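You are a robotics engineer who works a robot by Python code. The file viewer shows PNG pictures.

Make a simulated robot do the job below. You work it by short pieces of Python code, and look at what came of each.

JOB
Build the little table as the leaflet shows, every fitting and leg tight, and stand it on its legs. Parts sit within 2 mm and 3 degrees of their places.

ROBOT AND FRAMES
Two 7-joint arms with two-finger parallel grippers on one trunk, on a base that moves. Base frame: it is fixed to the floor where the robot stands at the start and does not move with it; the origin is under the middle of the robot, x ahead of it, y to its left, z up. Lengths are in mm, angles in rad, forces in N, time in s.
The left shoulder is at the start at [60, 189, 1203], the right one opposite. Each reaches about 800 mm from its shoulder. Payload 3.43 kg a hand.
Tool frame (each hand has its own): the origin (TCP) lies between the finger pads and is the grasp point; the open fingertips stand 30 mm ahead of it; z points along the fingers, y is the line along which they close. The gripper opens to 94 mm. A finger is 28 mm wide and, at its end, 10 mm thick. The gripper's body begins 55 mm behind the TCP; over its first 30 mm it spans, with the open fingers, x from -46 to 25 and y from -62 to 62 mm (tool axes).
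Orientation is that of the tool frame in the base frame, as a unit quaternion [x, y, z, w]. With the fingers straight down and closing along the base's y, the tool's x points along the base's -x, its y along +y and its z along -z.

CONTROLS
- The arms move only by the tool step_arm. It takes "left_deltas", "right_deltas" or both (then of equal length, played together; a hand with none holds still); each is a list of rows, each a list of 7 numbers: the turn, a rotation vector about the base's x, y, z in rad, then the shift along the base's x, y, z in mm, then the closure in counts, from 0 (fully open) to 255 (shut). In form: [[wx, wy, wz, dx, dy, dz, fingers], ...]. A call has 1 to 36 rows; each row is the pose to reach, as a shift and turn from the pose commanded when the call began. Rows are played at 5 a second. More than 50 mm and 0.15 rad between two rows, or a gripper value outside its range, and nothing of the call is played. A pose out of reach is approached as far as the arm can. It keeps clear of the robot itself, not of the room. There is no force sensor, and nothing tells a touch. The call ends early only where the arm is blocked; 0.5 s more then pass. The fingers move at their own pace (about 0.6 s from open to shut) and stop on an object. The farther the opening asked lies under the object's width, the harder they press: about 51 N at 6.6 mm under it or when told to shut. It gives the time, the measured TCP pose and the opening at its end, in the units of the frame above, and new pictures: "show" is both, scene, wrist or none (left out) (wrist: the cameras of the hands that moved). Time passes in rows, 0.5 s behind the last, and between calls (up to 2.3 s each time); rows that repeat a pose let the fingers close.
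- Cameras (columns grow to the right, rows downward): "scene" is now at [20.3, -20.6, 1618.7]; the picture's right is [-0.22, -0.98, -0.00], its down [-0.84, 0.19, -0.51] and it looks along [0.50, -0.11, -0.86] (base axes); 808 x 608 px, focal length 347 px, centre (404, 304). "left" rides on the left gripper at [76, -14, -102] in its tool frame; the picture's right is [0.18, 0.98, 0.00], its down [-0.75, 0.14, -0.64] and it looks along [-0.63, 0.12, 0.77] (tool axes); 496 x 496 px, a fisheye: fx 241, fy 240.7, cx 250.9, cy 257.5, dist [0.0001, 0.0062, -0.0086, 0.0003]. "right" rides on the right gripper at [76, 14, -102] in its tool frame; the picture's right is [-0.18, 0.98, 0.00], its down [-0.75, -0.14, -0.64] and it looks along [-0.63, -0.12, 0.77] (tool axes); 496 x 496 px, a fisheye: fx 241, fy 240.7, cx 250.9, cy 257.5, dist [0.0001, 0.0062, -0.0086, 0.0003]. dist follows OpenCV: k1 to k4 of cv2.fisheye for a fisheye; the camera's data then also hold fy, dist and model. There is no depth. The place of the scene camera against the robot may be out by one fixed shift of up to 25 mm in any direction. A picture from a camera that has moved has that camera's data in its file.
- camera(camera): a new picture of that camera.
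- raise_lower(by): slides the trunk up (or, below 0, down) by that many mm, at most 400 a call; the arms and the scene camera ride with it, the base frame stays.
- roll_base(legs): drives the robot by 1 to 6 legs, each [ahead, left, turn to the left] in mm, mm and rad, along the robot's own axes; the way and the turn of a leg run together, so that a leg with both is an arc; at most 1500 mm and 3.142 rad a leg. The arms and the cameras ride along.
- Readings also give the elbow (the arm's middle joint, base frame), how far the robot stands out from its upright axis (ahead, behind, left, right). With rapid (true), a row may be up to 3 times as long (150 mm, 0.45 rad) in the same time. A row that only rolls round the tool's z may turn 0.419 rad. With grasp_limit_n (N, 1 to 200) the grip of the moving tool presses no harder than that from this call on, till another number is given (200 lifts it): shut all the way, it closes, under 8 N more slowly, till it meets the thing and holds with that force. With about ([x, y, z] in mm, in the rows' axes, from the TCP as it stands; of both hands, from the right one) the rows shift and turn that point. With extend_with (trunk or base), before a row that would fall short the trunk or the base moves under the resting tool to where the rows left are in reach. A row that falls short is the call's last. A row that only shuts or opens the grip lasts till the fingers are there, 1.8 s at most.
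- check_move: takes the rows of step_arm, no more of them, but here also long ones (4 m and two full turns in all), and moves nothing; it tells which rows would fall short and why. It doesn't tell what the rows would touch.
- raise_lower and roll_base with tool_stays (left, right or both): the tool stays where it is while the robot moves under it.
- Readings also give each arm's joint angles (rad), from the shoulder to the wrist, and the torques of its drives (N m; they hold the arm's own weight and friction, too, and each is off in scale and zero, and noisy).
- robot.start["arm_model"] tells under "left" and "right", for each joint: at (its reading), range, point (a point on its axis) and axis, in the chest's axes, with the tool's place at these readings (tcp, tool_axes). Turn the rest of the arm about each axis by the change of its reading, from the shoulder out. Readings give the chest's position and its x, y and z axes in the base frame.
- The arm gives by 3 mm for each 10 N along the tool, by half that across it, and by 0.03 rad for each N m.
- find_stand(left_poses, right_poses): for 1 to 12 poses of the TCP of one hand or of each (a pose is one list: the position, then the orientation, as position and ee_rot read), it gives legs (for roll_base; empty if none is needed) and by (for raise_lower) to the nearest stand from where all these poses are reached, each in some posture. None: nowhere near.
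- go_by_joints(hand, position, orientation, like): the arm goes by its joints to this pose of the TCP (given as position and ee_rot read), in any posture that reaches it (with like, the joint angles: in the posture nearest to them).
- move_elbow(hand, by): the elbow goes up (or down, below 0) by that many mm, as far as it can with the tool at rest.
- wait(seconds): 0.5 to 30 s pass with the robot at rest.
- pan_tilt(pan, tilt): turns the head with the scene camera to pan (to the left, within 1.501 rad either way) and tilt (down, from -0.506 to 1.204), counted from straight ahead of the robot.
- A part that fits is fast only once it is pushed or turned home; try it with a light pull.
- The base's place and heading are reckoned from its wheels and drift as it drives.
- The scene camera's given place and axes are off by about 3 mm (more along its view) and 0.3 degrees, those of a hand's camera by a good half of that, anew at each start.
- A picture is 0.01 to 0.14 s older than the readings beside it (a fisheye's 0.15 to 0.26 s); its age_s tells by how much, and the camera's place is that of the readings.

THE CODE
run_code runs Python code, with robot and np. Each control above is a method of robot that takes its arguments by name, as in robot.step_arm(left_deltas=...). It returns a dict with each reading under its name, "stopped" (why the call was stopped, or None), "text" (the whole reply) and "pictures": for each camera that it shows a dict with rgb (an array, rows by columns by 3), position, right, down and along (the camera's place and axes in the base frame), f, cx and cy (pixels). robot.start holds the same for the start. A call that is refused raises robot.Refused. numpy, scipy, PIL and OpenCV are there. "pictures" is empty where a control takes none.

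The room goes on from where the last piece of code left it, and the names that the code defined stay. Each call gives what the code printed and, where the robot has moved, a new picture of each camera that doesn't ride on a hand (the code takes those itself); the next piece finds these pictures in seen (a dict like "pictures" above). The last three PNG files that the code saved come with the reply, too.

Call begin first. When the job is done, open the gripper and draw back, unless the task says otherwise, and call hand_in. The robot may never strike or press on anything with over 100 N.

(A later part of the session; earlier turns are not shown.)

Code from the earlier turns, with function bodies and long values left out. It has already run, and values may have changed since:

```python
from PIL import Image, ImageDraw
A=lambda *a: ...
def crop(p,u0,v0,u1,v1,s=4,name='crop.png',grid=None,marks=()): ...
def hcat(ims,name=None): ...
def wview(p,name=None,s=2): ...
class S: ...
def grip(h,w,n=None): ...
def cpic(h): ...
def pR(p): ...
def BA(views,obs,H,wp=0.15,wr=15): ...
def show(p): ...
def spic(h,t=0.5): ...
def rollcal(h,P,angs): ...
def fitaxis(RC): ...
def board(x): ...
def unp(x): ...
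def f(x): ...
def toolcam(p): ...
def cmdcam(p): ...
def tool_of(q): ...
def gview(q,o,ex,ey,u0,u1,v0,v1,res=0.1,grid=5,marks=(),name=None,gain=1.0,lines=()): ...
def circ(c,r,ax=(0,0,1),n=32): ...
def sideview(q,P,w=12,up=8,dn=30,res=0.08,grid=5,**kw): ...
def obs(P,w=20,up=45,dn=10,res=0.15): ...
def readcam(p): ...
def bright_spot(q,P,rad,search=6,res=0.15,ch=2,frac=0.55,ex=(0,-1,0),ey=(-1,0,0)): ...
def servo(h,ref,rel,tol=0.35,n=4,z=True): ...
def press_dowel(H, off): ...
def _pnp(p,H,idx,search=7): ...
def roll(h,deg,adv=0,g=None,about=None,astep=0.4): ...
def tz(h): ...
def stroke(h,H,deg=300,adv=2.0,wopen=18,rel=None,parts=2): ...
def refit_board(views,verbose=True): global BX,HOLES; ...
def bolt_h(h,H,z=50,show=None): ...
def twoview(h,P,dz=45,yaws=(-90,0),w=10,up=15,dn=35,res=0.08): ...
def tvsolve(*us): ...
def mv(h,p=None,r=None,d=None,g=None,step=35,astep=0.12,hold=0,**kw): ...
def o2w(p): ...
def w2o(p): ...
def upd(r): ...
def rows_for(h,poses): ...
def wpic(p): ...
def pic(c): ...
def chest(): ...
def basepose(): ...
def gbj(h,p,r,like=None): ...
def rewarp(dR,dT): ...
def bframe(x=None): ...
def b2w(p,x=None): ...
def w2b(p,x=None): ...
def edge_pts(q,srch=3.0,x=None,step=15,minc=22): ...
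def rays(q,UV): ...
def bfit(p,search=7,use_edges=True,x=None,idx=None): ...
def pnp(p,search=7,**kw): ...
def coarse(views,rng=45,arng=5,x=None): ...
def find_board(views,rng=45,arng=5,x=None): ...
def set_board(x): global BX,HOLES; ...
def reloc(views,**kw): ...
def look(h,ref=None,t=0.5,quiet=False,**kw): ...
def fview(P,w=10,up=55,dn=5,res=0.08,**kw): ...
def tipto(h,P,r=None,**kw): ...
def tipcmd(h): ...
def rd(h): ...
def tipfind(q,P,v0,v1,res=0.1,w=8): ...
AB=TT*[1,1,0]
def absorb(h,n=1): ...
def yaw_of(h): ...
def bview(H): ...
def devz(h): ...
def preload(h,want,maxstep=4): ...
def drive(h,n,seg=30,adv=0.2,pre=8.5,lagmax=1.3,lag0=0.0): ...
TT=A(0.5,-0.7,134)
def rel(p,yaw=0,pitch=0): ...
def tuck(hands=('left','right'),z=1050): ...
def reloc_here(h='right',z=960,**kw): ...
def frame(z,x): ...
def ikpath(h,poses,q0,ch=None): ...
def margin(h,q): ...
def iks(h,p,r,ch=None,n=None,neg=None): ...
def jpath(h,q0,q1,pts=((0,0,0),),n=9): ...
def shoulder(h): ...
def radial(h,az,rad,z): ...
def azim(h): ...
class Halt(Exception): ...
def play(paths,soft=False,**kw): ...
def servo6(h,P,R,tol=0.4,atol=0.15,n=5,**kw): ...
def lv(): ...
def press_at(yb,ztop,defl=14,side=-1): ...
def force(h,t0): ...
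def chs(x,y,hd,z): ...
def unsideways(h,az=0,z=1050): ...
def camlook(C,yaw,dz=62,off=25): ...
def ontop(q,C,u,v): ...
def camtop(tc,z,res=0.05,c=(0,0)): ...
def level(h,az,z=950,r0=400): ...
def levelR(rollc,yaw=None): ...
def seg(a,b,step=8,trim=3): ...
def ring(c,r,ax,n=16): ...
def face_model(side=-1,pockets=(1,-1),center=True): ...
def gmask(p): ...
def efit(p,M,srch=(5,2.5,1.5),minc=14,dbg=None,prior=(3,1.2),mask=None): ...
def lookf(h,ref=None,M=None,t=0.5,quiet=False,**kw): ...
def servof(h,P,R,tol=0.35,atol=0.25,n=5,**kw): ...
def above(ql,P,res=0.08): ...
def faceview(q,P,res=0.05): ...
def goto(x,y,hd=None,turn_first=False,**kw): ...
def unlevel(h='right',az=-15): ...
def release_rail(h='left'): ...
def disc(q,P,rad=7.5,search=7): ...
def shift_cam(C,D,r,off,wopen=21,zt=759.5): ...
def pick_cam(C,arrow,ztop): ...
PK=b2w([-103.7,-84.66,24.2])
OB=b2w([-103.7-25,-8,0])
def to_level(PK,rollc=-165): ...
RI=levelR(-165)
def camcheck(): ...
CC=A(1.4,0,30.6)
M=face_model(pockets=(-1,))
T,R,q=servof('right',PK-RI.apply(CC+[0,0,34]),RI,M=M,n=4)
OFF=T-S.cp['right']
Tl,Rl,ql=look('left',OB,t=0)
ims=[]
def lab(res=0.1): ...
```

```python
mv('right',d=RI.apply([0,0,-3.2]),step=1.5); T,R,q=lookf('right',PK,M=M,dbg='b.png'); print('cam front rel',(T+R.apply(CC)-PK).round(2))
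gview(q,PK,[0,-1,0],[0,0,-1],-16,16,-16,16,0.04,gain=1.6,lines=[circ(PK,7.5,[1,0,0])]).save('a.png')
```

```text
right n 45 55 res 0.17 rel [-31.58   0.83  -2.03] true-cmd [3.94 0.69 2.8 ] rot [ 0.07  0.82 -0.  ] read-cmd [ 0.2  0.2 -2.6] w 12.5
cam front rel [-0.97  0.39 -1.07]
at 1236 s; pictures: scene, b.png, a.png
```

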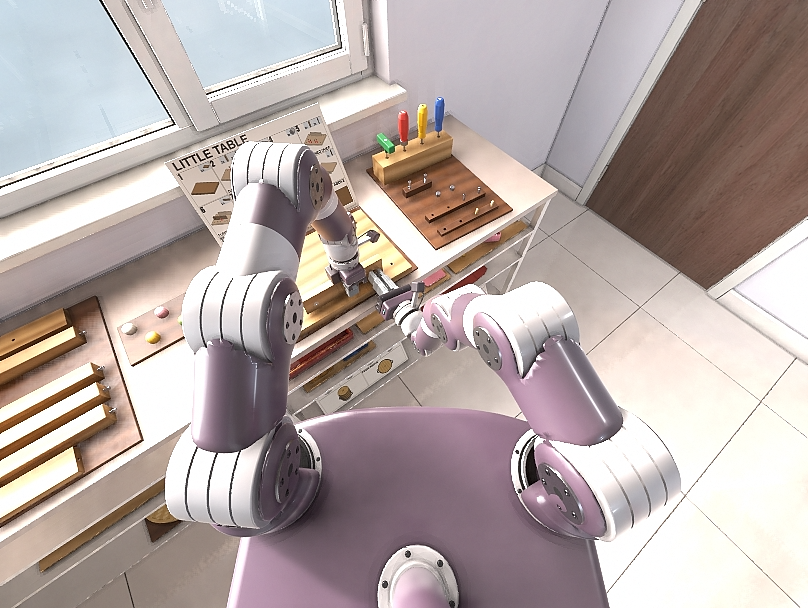

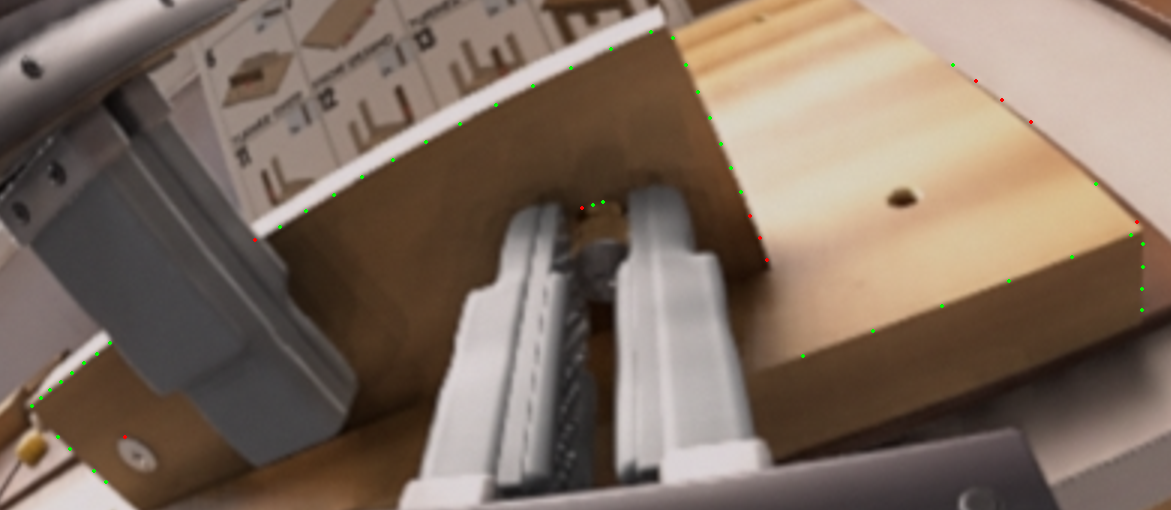

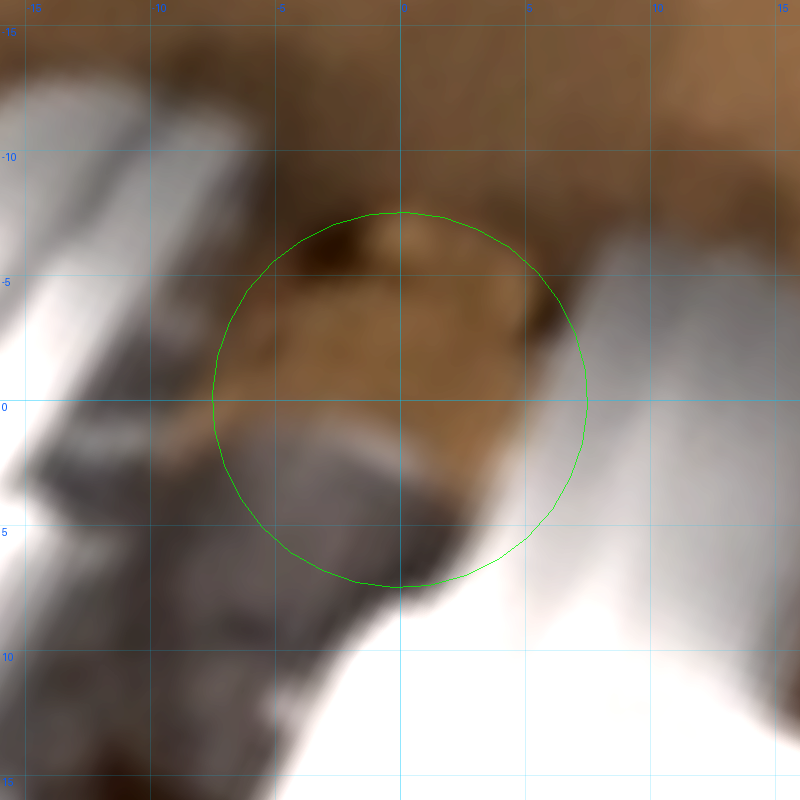

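```python
mv('right',d=[-1,0,1.3]); T,R,q=lookf('right',PK,M=M); print('cam front rel',(T+R.apply(CC)-PK).round(2))
ims=[]
for dx in(3,2.5):
    mv('right',d=RI.apply([0,0,dx]),step=1.5); ims.append(lab())
hcat(ims,'a.png')
```

```text
right n 28 38 res 0.25 rel [-32.     1.05  -3.91] true-cmd [ 4.52  0.91 -0.38] rot [ 0.01 -0.12 -0.13] read-cmd [ 0.7 -0.7 -0.5] w 12.5
cam front rel [-1.41  0.54 -2.44]
dev(tool) [-0.5  0.9 -2. ] tq7 0.07 lag 0.1 q7 -2.85 [ 0.8 -1.  50.9]
dev(tool) [-1.5  0.9 -2.6] tq7 0.06 lag 0.0 q7 -2.85 [-0.4 -0.2 51. ]
at 1239 s; pictures: scene, a.png
```

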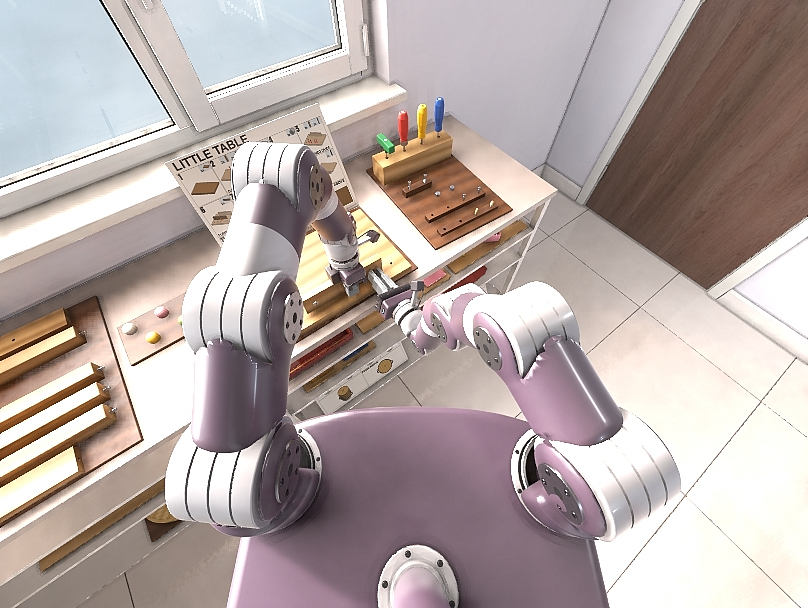

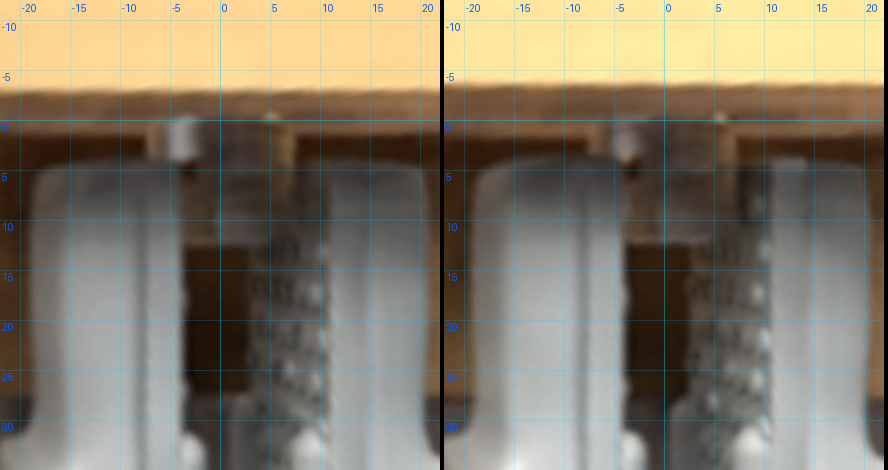

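```python
import inspect
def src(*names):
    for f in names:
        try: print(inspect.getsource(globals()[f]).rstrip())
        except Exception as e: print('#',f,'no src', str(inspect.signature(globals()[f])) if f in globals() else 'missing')
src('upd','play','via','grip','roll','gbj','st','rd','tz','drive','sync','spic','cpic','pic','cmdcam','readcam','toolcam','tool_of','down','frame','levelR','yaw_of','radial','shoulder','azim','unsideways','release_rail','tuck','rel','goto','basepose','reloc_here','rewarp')
```

```text
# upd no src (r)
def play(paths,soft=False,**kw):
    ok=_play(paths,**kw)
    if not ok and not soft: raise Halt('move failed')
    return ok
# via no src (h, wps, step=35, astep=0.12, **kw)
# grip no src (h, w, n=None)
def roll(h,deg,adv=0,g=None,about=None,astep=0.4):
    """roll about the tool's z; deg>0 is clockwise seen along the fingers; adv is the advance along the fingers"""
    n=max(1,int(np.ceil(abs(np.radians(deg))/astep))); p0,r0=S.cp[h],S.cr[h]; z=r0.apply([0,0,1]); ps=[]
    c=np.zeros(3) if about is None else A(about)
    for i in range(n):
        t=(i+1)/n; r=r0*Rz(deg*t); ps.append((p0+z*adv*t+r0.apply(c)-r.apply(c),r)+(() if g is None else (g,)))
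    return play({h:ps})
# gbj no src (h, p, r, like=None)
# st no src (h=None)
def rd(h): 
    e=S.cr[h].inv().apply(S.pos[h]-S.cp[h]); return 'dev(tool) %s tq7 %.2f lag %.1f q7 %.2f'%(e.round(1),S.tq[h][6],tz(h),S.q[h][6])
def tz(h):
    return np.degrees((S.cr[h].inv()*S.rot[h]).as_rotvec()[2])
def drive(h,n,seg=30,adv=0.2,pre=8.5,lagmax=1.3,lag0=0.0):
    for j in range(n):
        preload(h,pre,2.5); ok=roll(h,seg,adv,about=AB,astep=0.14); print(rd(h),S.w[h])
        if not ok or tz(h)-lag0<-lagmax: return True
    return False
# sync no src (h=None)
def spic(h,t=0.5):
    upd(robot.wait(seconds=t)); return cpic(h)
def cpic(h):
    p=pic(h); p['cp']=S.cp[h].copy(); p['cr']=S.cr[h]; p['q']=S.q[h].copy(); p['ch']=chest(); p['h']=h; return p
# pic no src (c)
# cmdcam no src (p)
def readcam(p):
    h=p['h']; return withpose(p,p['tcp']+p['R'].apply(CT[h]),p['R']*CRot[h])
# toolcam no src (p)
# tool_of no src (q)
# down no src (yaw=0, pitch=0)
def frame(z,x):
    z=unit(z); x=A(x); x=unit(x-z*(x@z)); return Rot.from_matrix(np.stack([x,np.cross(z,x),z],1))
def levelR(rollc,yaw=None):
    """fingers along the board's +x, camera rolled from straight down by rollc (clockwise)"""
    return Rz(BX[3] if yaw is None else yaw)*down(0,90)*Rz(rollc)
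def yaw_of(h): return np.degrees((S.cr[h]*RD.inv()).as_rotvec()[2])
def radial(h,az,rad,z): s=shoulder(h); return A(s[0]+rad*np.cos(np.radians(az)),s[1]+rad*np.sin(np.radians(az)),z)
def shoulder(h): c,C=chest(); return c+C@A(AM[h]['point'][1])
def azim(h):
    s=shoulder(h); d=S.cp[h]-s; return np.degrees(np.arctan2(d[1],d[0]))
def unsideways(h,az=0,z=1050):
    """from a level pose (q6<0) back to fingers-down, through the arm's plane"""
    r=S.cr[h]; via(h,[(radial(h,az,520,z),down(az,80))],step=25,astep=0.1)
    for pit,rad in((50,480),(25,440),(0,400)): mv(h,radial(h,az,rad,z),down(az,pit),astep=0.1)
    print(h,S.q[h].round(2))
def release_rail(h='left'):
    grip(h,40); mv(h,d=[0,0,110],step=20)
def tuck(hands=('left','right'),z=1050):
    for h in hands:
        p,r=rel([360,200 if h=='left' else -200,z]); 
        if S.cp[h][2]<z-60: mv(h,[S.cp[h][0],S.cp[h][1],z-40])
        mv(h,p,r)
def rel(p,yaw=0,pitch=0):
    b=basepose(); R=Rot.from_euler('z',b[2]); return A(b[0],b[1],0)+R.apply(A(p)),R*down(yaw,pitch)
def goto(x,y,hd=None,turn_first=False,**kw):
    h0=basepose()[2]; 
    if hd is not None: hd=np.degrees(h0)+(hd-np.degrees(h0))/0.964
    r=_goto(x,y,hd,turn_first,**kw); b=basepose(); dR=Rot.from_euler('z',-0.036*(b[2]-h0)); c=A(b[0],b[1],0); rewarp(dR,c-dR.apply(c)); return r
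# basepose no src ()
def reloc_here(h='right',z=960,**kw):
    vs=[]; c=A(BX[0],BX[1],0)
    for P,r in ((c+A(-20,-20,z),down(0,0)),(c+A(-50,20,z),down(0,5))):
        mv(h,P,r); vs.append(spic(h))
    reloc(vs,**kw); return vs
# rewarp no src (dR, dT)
at 1239 s; pictures: none, as the robot has not moved
```

```python
im=lab(0.07); p=cpic('right'); pl=cpic('left')
hcat([im,wview(pl,s=1.5)],'a.png')
Image.fromarray(p['rgb']).resize((992,992),Image.BICUBIC).save('b.png')
print(S.cp['right'],S.pos['right'],S.w)
```

```text
dev(tool) [-1.5  0.9 -2.6] tq7 0.08 lag 0.0 q7 -2.85 [-0.3 -0.2 51.1]
[ 451.003 -338.636  795.857] [ 448.43  -339.131  794.169] {'left': 0.0, 'right': 12.5}
at 1240 s; pictures: scene, a.png, b.png
```

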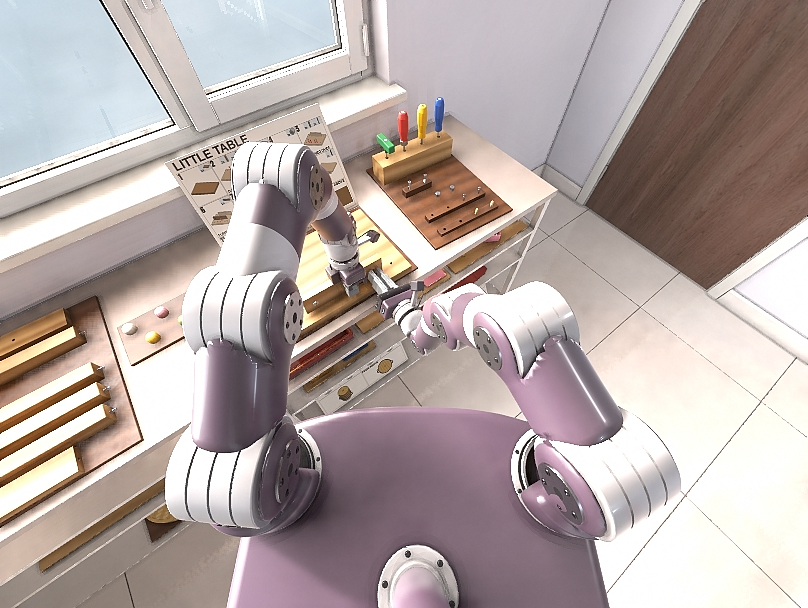

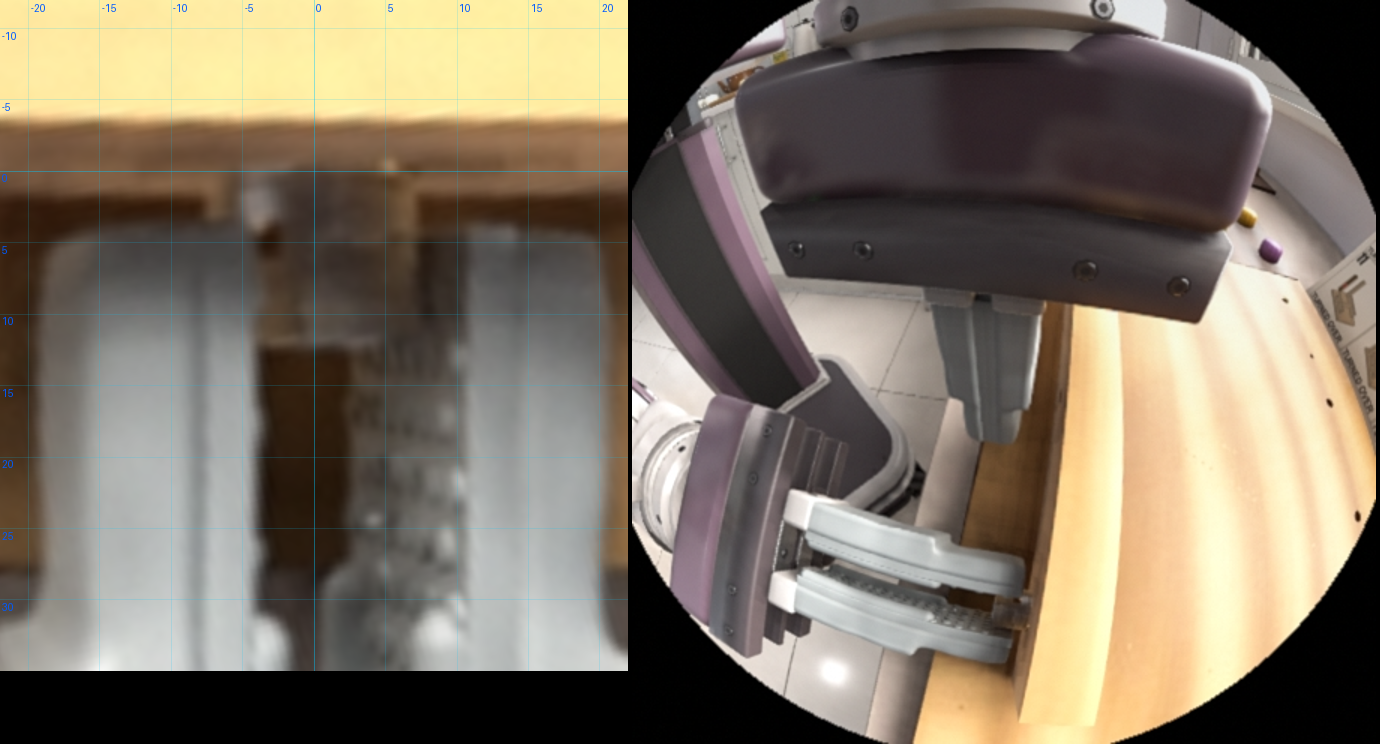

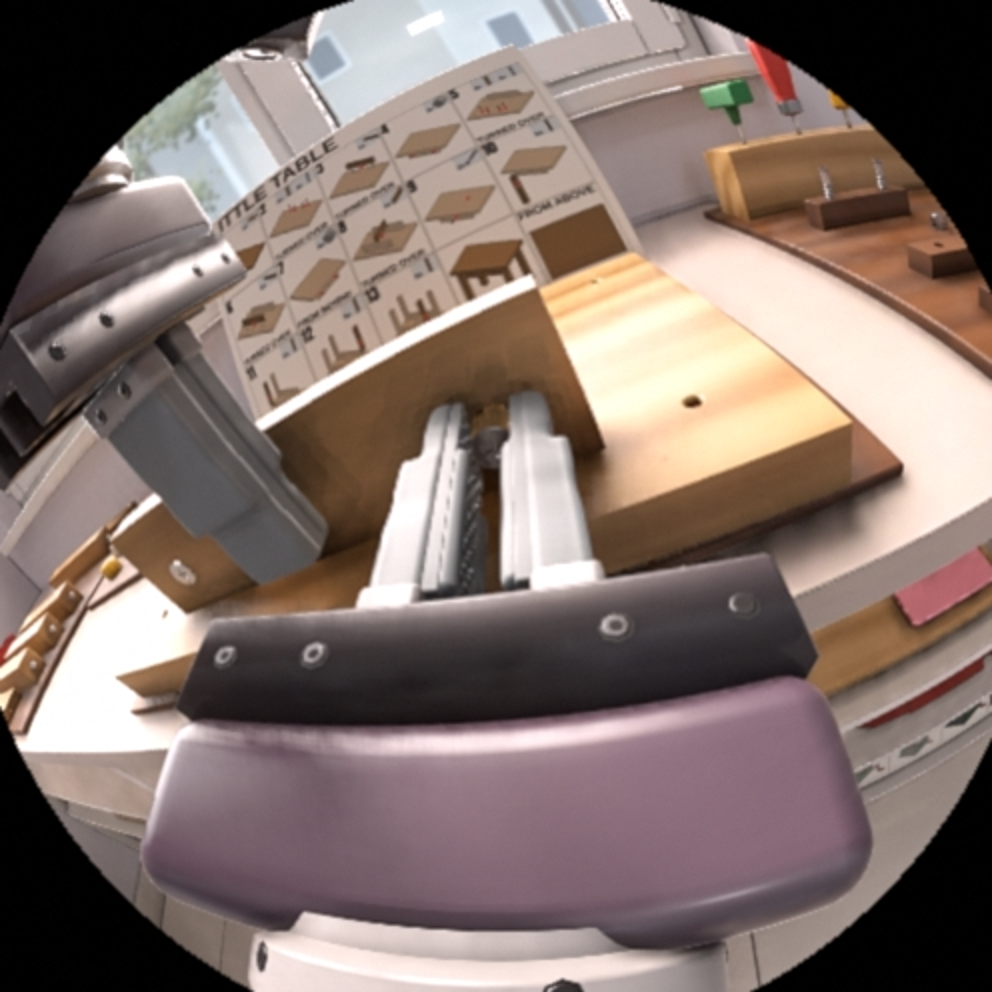

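```python
mv('right',d=[-4,0,0],step=4); im1=lab(0.1); p1=cpic('right')
mv('right',d=[-28,0,0],step=8); 
T,R,q=lookf('right',dbg='c.png'); print((T+R.apply(CC)-PK).round(2))
tc=toolcam(q)
hcat([im1,faceview(q,PK,0.05),camtop(tc,18.1,0.05)],'a.png')
crop(p1,200,170,290,260,8,'b.png')
```

```text
dev(tool) [-0.8  0.4  0.2] tq7 0.11 lag 0.0 q7 -2.85 [ 0.2 -0.1 50.6]
right n 69 93 res 0.24 rel [ 421.56 -337.51  798.13] true-cmd [2.56 1.12 2.27] rot [-0.   -0.04 -0.4 ] read-cmd [ 0.7 -0.1 -1.7] w 12.5
[-29.87   0.61   0.16]
at 1243 s; pictures: scene, c.png, a.png, b.png
```

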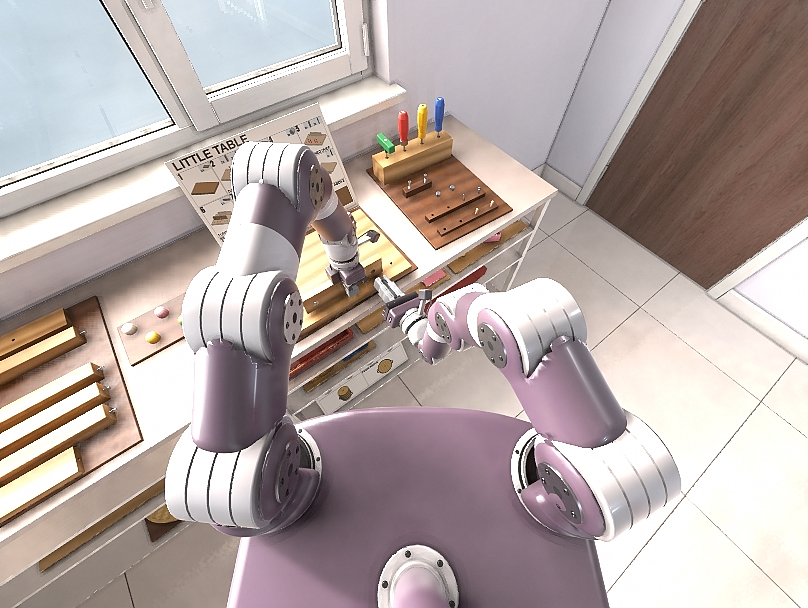

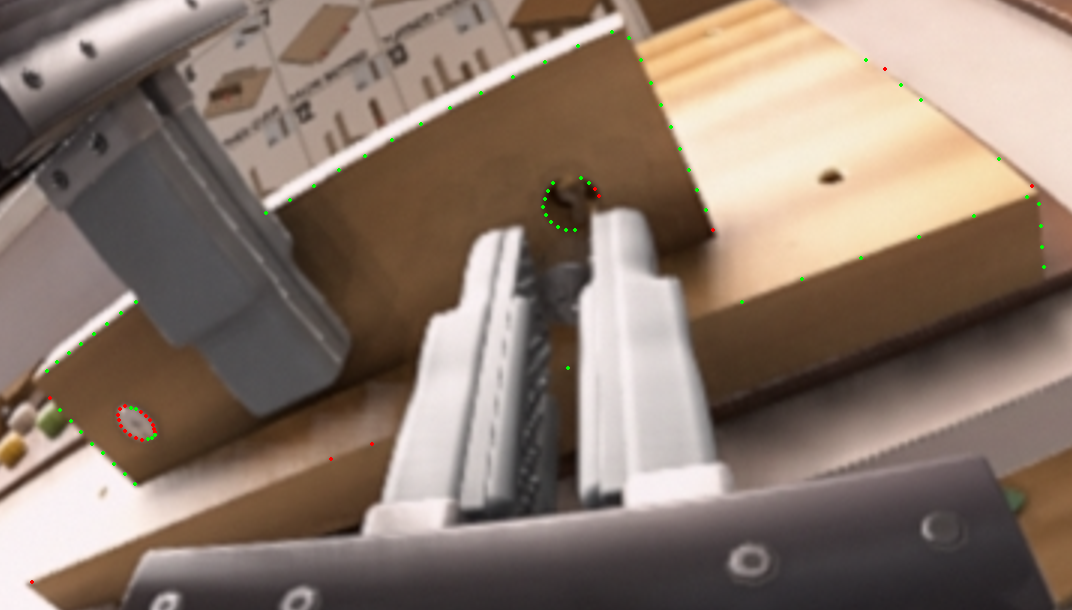

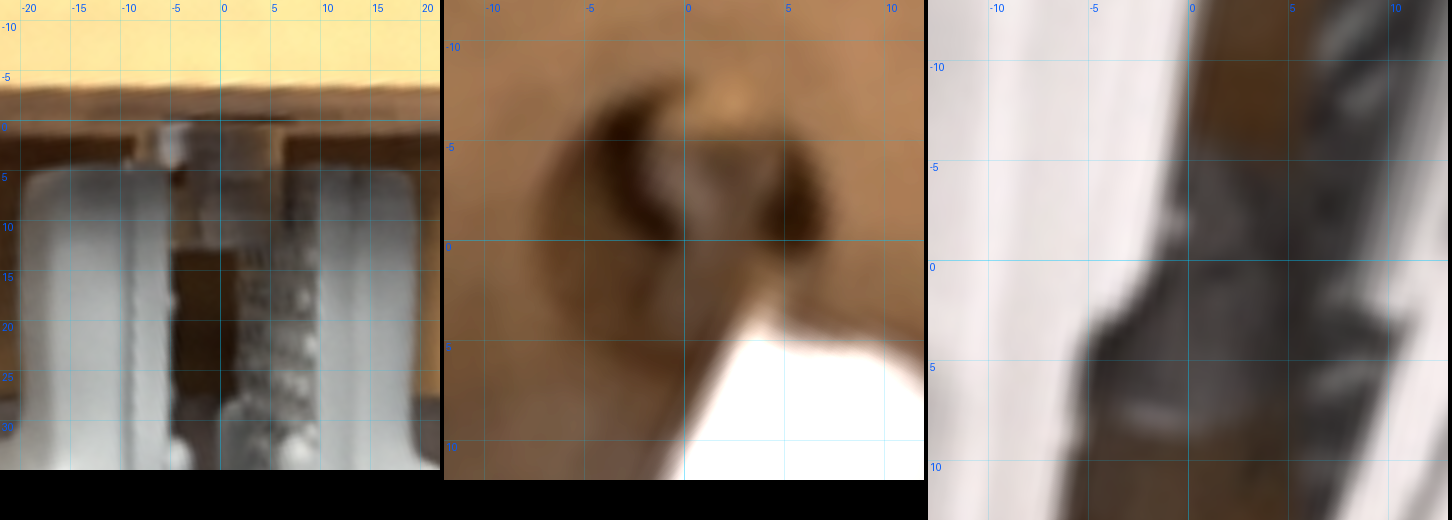

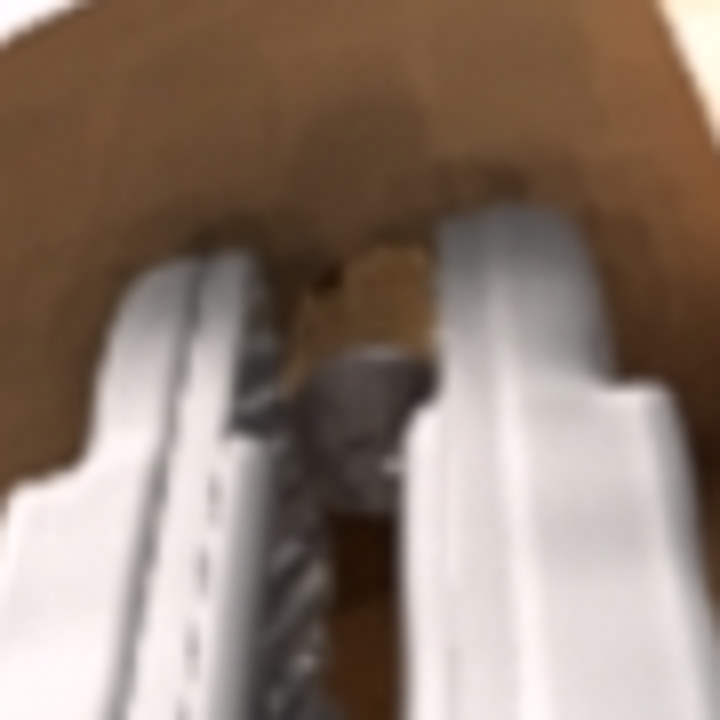

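```python
P0=S.cp['right'].copy()
mv('right',d=[-8,0,40],step=15); roll('right',75,astep=0.2)
upd(robot.wait(seconds=0.5)); Tl,Rl,ql=look('left',OB,t=0); pl=cpic('left')
Tc=S.cp['right']+A(2.5,1.1,2.2); Rr=S.cr['right']
print(Rr.as_matrix().round(2), ql['position'])
im=gview(ql,Tc,Rr.apply([1,0,0]),-Rr.apply([0,0,1]),-22,22,-40,0,0.05)
hcat([im,wview(pl,s=1.5)],'a.png')
```

```text
left n 4 18 res 0.05 rel [-0.01 -0.1  50.87] true-cmd [-0.01 -0.1   0.87] rot [-0.02  0.01 -0.26] read-cmd [-0.1  1.  -1.4] w 0.0
[[-0.  0.  1.]
 [-1.  0. -0.]
 [-0. -1.  0.]] [ 472.469 -339.409  929.17 ]
at 1246 s; pictures: scene, a.png
```

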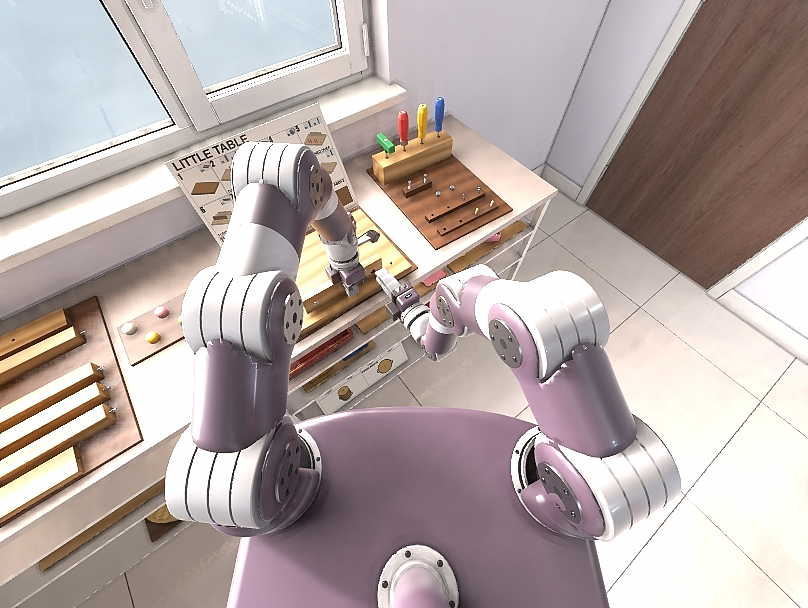

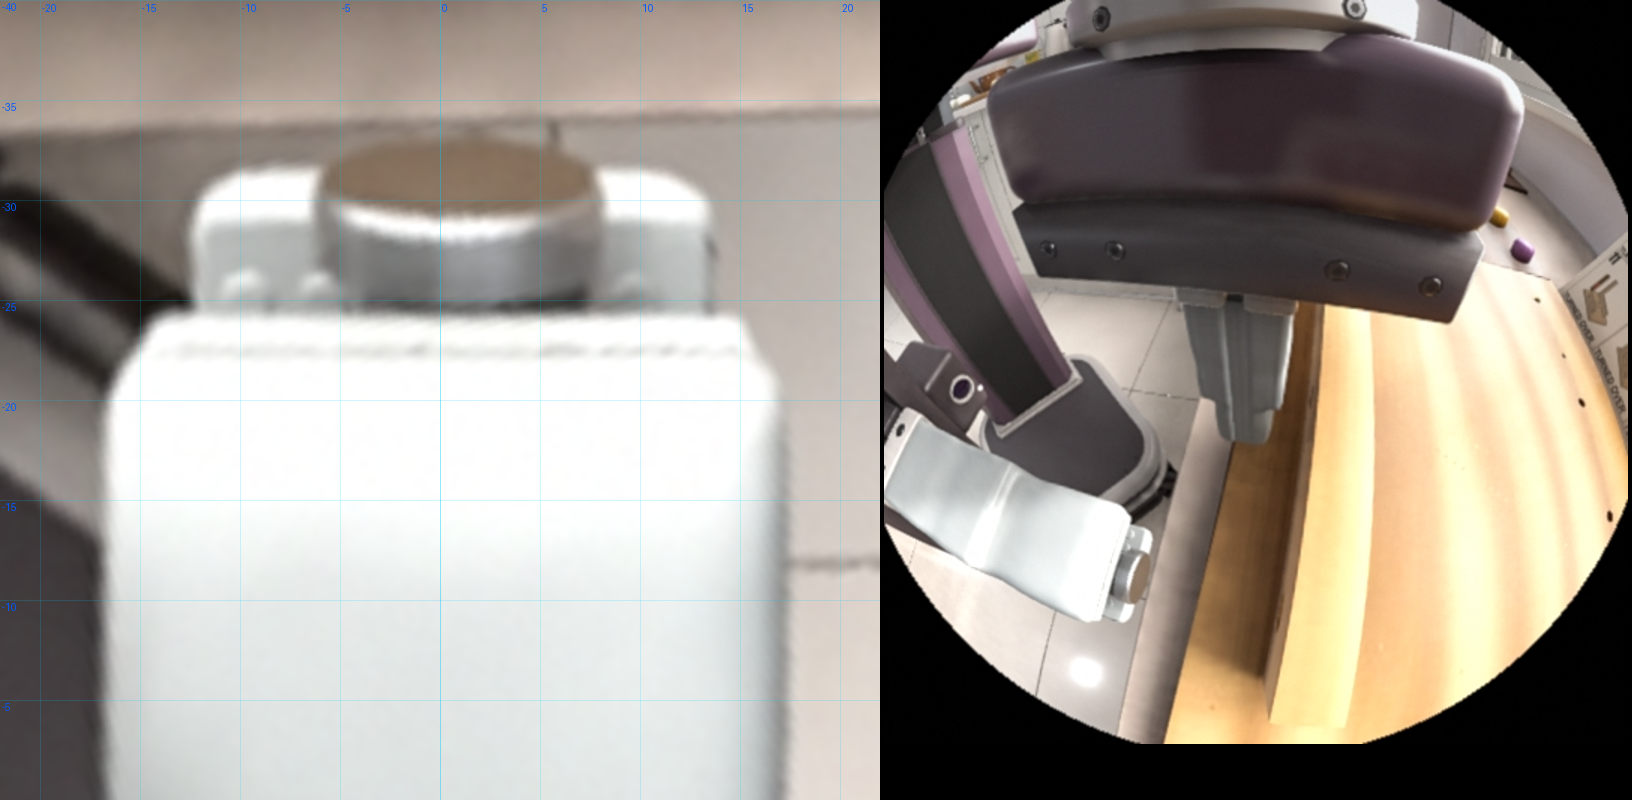

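```python
CC=A(0.6,0,30.8)
roll('right',-75,astep=0.2); mv('right',P0,step=10)
T,R,q=servof('right',PK-RI.apply(CC)+A(-28,0,0),RI,tol=0.3)
print((T+R.apply(CC)-PK).round(2))
mv('right',d=[25,0,0],step=6); im1=lab(0.07)
mv('right',d=[5.5,0,0],step=2); im2=lab(0.07); hcat([im1,im2],'a.png')
```

```text
servof 5 err [0.55 0.06 0.15] [ 0.05 -0.18 -0.09] n 61 92
[-27.45   0.01   0.24]
dev(tool) [-0.7 -0.6 -0.4] tq7 0.05 lag 0.1 q7 -2.84 [ 0.1 -0.  50.8]
dev(tool) [-0.4 -0.4 -0.1] tq7 0.02 lag 0.2 q7 -2.84 [-0.1  0.  50.7]
at 1258 s; pictures: scene, a.png
```

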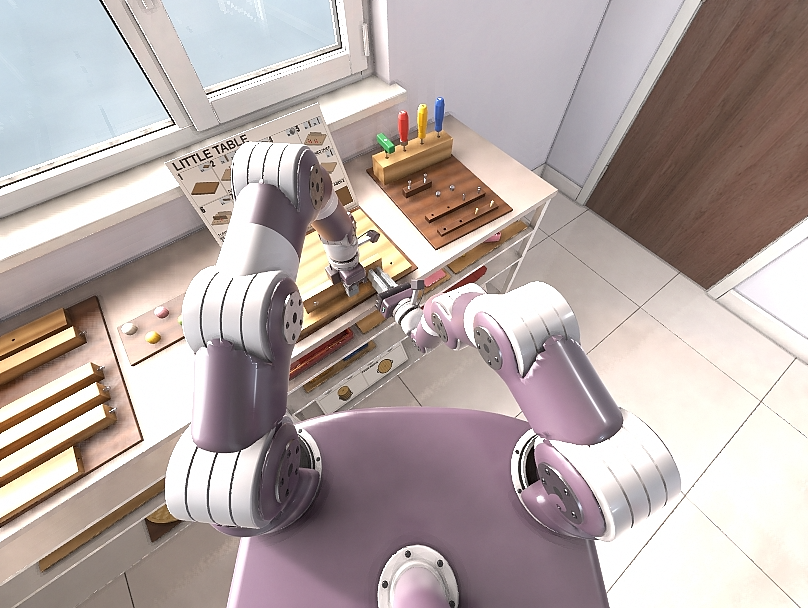

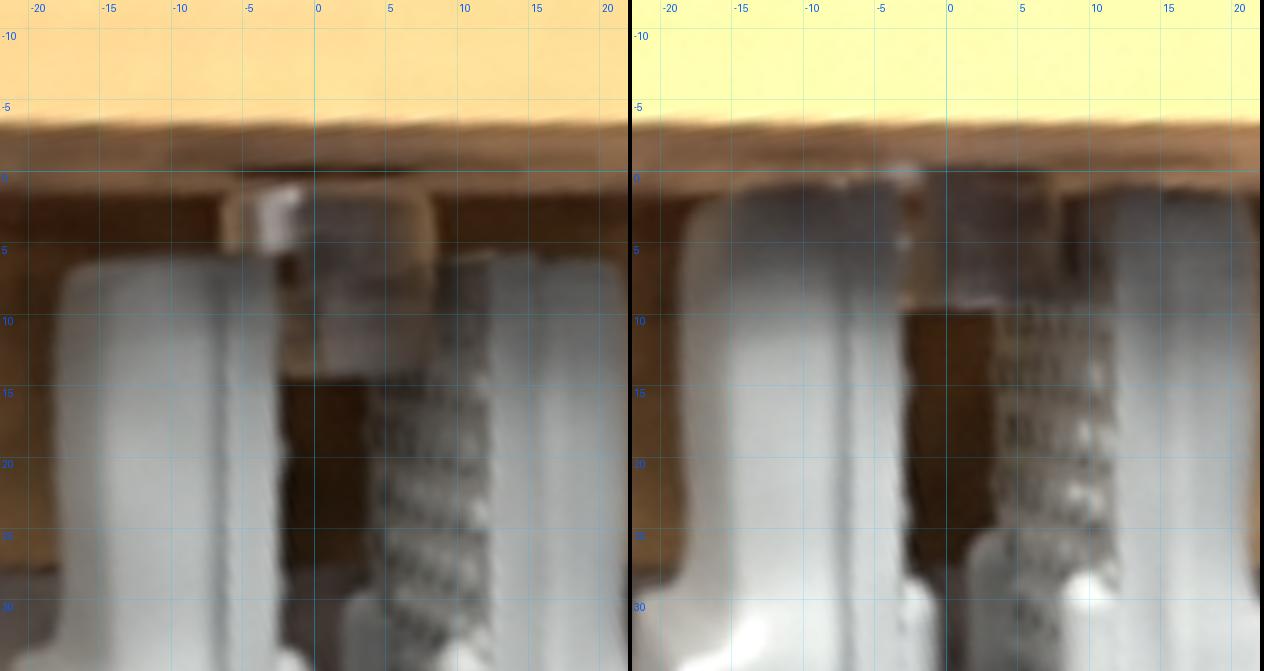

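```python
mv('right',d=[1.8,0,0],step=2); im0=lab(0.1)
grip('right',19); mv('right',d=[-5.0,0,0],step=4); im1=lab(0.1)
hcat([im0,im1],'a.png')
```

```text
dev(tool) [-0.1 -0.1 -0.3] tq7 0.06 lag 0.1 q7 -2.84 [-0.2  0.  50.9]
dev(tool) [ 0.8  1.  -1.4] tq7 0.05 lag 0.3 q7 -2.84 [-0.2  0.  50.8]
at 1260 s; pictures: scene, a.png
```

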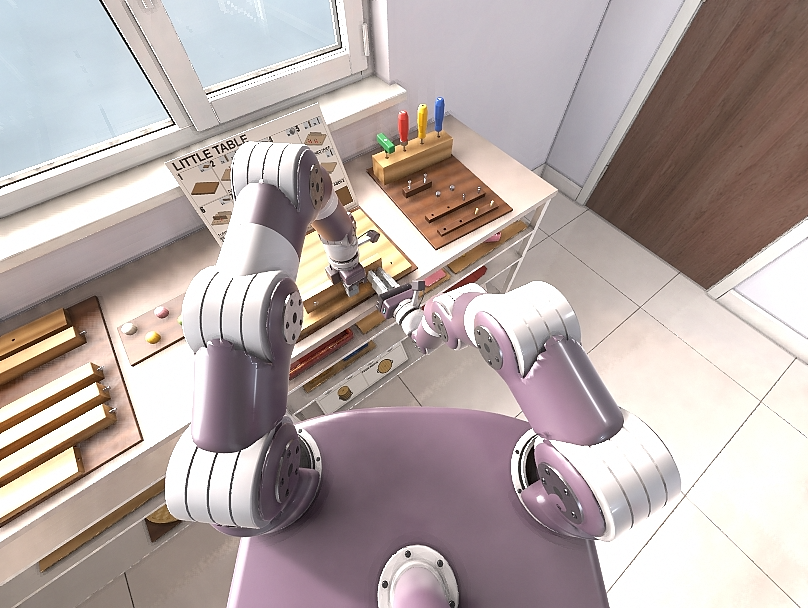

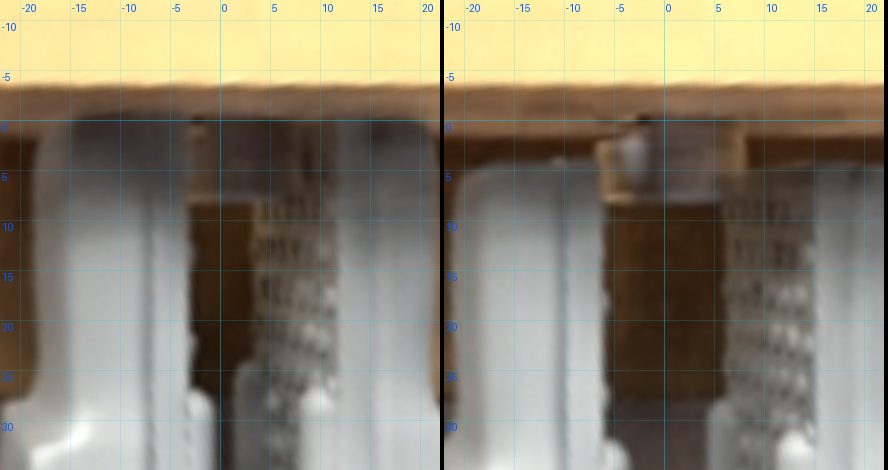

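```python
grip('right',0,20); print(S.w['right']); mv('right',d=[4.6,0,0],step=2); im0=lab(0.1)
grip('right',24,200); mv('right',d=[-30,0,0],step=8); grip('right',40); im1=lab(0.1)
T,R,q=lookf('right')
hcat([im0,im1,faceview(q,PK+A(-3.7,0,0),0.05)],'a.png')
```

```text
13.1
dev(tool) [-0.2  0.7  0.3] tq7 0.08 lag 0.0 q7 -2.84 [-0.5 -0.  51.1]
dev(tool) [-0.7 -0.1  0.9] tq7 0.07 lag 0.1 q7 -2.85 [-0.5  0.1 50.8]
right n 56 94 res 0.36 rel [ 425.16 -338.14  798.66] true-cmd [2.46 2.03 2.72] rot [ 0.06 -0.02 -0.65] read-cmd [ 0.9  0.3 -0.7] w 40.0
at 1267 s; pictures: scene, a.png
```

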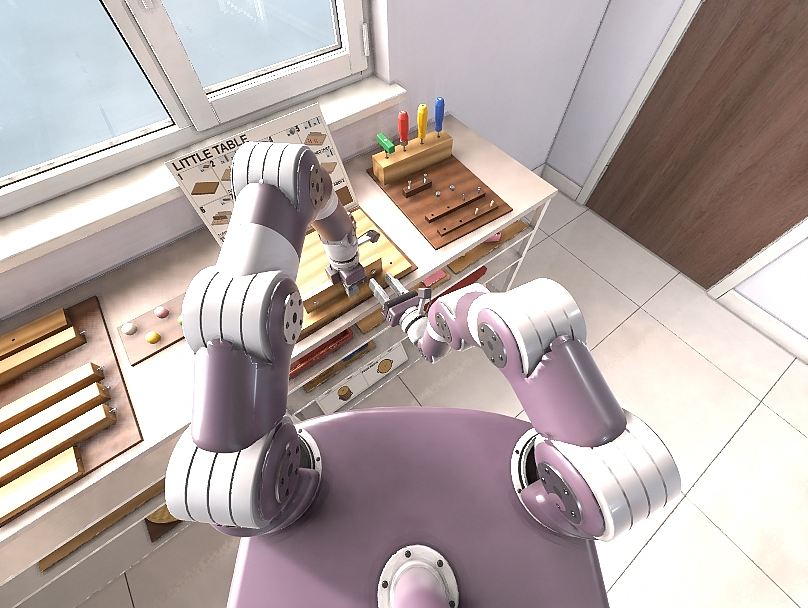

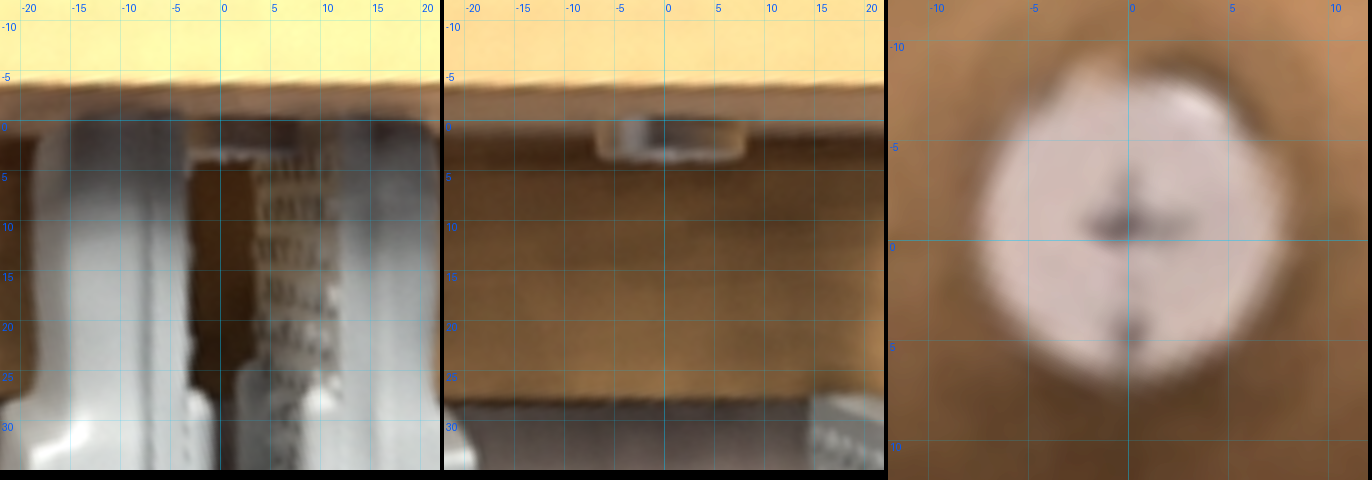

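```python
grip('right',0,200); mv('right',d=[24,0,0],step=8); mv('right',d=[6,0,0],step=2); im0=lab(0.1)
mv('right',d=[1.5,0,0],step=2); im1=lab(0.1)
mv('right',d=[-30,0,0],step=8); grip('right',40); im2=lab(0.1)
T,R,q=lookf('right')
hcat([im0,im1,im2,faceview(q,PK+A(-1,0,0),0.06)],'a.png')
```

```text
dev(tool) [-1.1  0.4 -0.8] tq7 0.05 lag 0.1 q7 -2.84 [-0.7  0.2 50.9]
dev(tool) [-1.2  0.4 -2.2] tq7 0.06 lag 0.1 q7 -2.84 [-0.9  0.  51.1]
dev(tool) [-0.3 -1.2  0.3] tq7 0.09 lag 0.1 q7 -2.85 [-0.5 -0.  50.9]
right n 68 91 res 0.24 rel [ 427.32 -338.69  800.45] true-cmd [3.12 1.47 4.52] rot [ 0.07  1.55 -0.55] read-cmd [0.3 1.4 0. ] w 40.0
at 1274 s; pictures: scene, a.png
```

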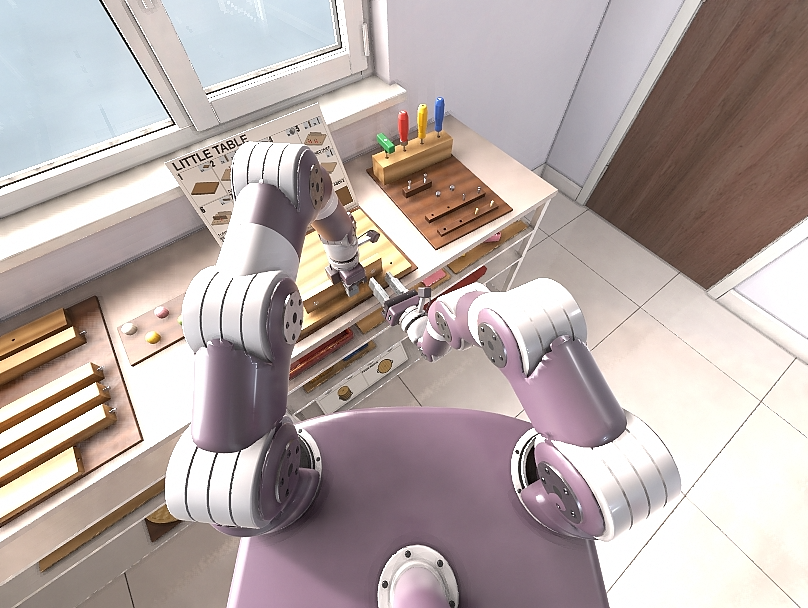

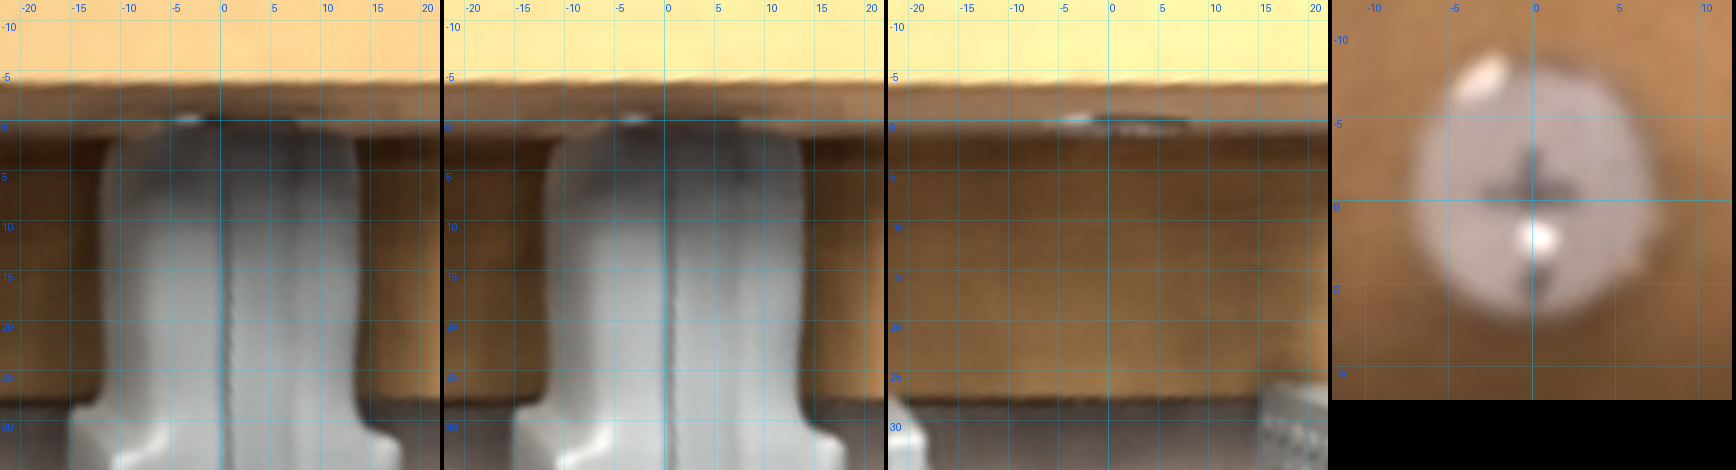

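```python
mv('left',d=[0,0,130],step=25)
unlevel('right')
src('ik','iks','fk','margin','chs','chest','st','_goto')
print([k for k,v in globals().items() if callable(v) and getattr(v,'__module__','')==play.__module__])
print(TT,AB,basepose(),chest(),S.q)
```

```text
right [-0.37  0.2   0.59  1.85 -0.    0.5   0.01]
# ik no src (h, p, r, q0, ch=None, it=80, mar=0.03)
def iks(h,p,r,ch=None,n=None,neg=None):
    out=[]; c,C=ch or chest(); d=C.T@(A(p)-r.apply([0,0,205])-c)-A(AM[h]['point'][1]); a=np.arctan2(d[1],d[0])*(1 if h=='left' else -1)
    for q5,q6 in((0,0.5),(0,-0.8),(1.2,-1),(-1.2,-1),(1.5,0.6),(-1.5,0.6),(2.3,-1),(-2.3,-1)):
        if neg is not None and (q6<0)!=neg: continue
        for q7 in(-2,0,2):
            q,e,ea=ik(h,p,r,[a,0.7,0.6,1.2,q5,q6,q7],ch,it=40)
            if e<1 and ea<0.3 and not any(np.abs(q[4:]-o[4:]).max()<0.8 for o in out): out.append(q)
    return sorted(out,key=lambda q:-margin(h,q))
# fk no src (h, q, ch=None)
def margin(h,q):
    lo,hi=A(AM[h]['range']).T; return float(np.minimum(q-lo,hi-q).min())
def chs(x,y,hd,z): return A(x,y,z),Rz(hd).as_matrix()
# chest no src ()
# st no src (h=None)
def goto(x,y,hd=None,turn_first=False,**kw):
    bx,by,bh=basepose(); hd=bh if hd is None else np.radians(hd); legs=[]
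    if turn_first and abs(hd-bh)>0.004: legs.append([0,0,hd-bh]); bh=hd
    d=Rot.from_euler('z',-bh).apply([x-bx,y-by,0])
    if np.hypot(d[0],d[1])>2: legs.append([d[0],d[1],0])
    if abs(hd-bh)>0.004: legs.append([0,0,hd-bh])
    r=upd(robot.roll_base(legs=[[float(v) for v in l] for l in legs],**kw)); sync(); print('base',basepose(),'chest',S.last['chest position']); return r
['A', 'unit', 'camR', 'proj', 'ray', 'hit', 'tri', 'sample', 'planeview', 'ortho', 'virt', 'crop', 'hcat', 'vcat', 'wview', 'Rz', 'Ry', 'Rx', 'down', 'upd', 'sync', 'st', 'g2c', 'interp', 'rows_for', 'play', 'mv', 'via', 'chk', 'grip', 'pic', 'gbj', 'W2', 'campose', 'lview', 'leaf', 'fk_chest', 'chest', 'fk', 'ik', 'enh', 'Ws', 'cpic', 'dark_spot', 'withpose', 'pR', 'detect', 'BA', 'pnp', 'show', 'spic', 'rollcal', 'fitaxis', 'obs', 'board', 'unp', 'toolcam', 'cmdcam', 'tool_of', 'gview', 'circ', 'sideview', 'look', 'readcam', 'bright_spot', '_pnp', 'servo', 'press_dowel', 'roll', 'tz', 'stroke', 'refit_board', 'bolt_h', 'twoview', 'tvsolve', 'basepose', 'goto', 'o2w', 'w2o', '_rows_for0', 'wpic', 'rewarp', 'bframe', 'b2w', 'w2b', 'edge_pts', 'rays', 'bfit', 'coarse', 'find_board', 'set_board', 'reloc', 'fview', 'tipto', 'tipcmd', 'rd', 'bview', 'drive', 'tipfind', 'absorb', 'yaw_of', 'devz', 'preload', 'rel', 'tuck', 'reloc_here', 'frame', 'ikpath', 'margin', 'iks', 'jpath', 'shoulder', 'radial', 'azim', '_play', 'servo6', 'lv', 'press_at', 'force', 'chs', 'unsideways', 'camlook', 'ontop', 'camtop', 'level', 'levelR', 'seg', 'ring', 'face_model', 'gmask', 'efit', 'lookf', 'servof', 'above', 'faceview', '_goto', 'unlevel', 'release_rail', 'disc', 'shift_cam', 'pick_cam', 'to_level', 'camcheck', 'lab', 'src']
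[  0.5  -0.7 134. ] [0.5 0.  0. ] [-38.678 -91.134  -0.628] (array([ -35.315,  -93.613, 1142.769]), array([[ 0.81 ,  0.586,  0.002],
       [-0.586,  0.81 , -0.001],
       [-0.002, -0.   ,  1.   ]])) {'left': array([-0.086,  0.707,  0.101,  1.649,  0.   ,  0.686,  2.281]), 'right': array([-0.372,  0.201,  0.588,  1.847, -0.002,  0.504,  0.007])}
at 1285 s; pictures: scene
```

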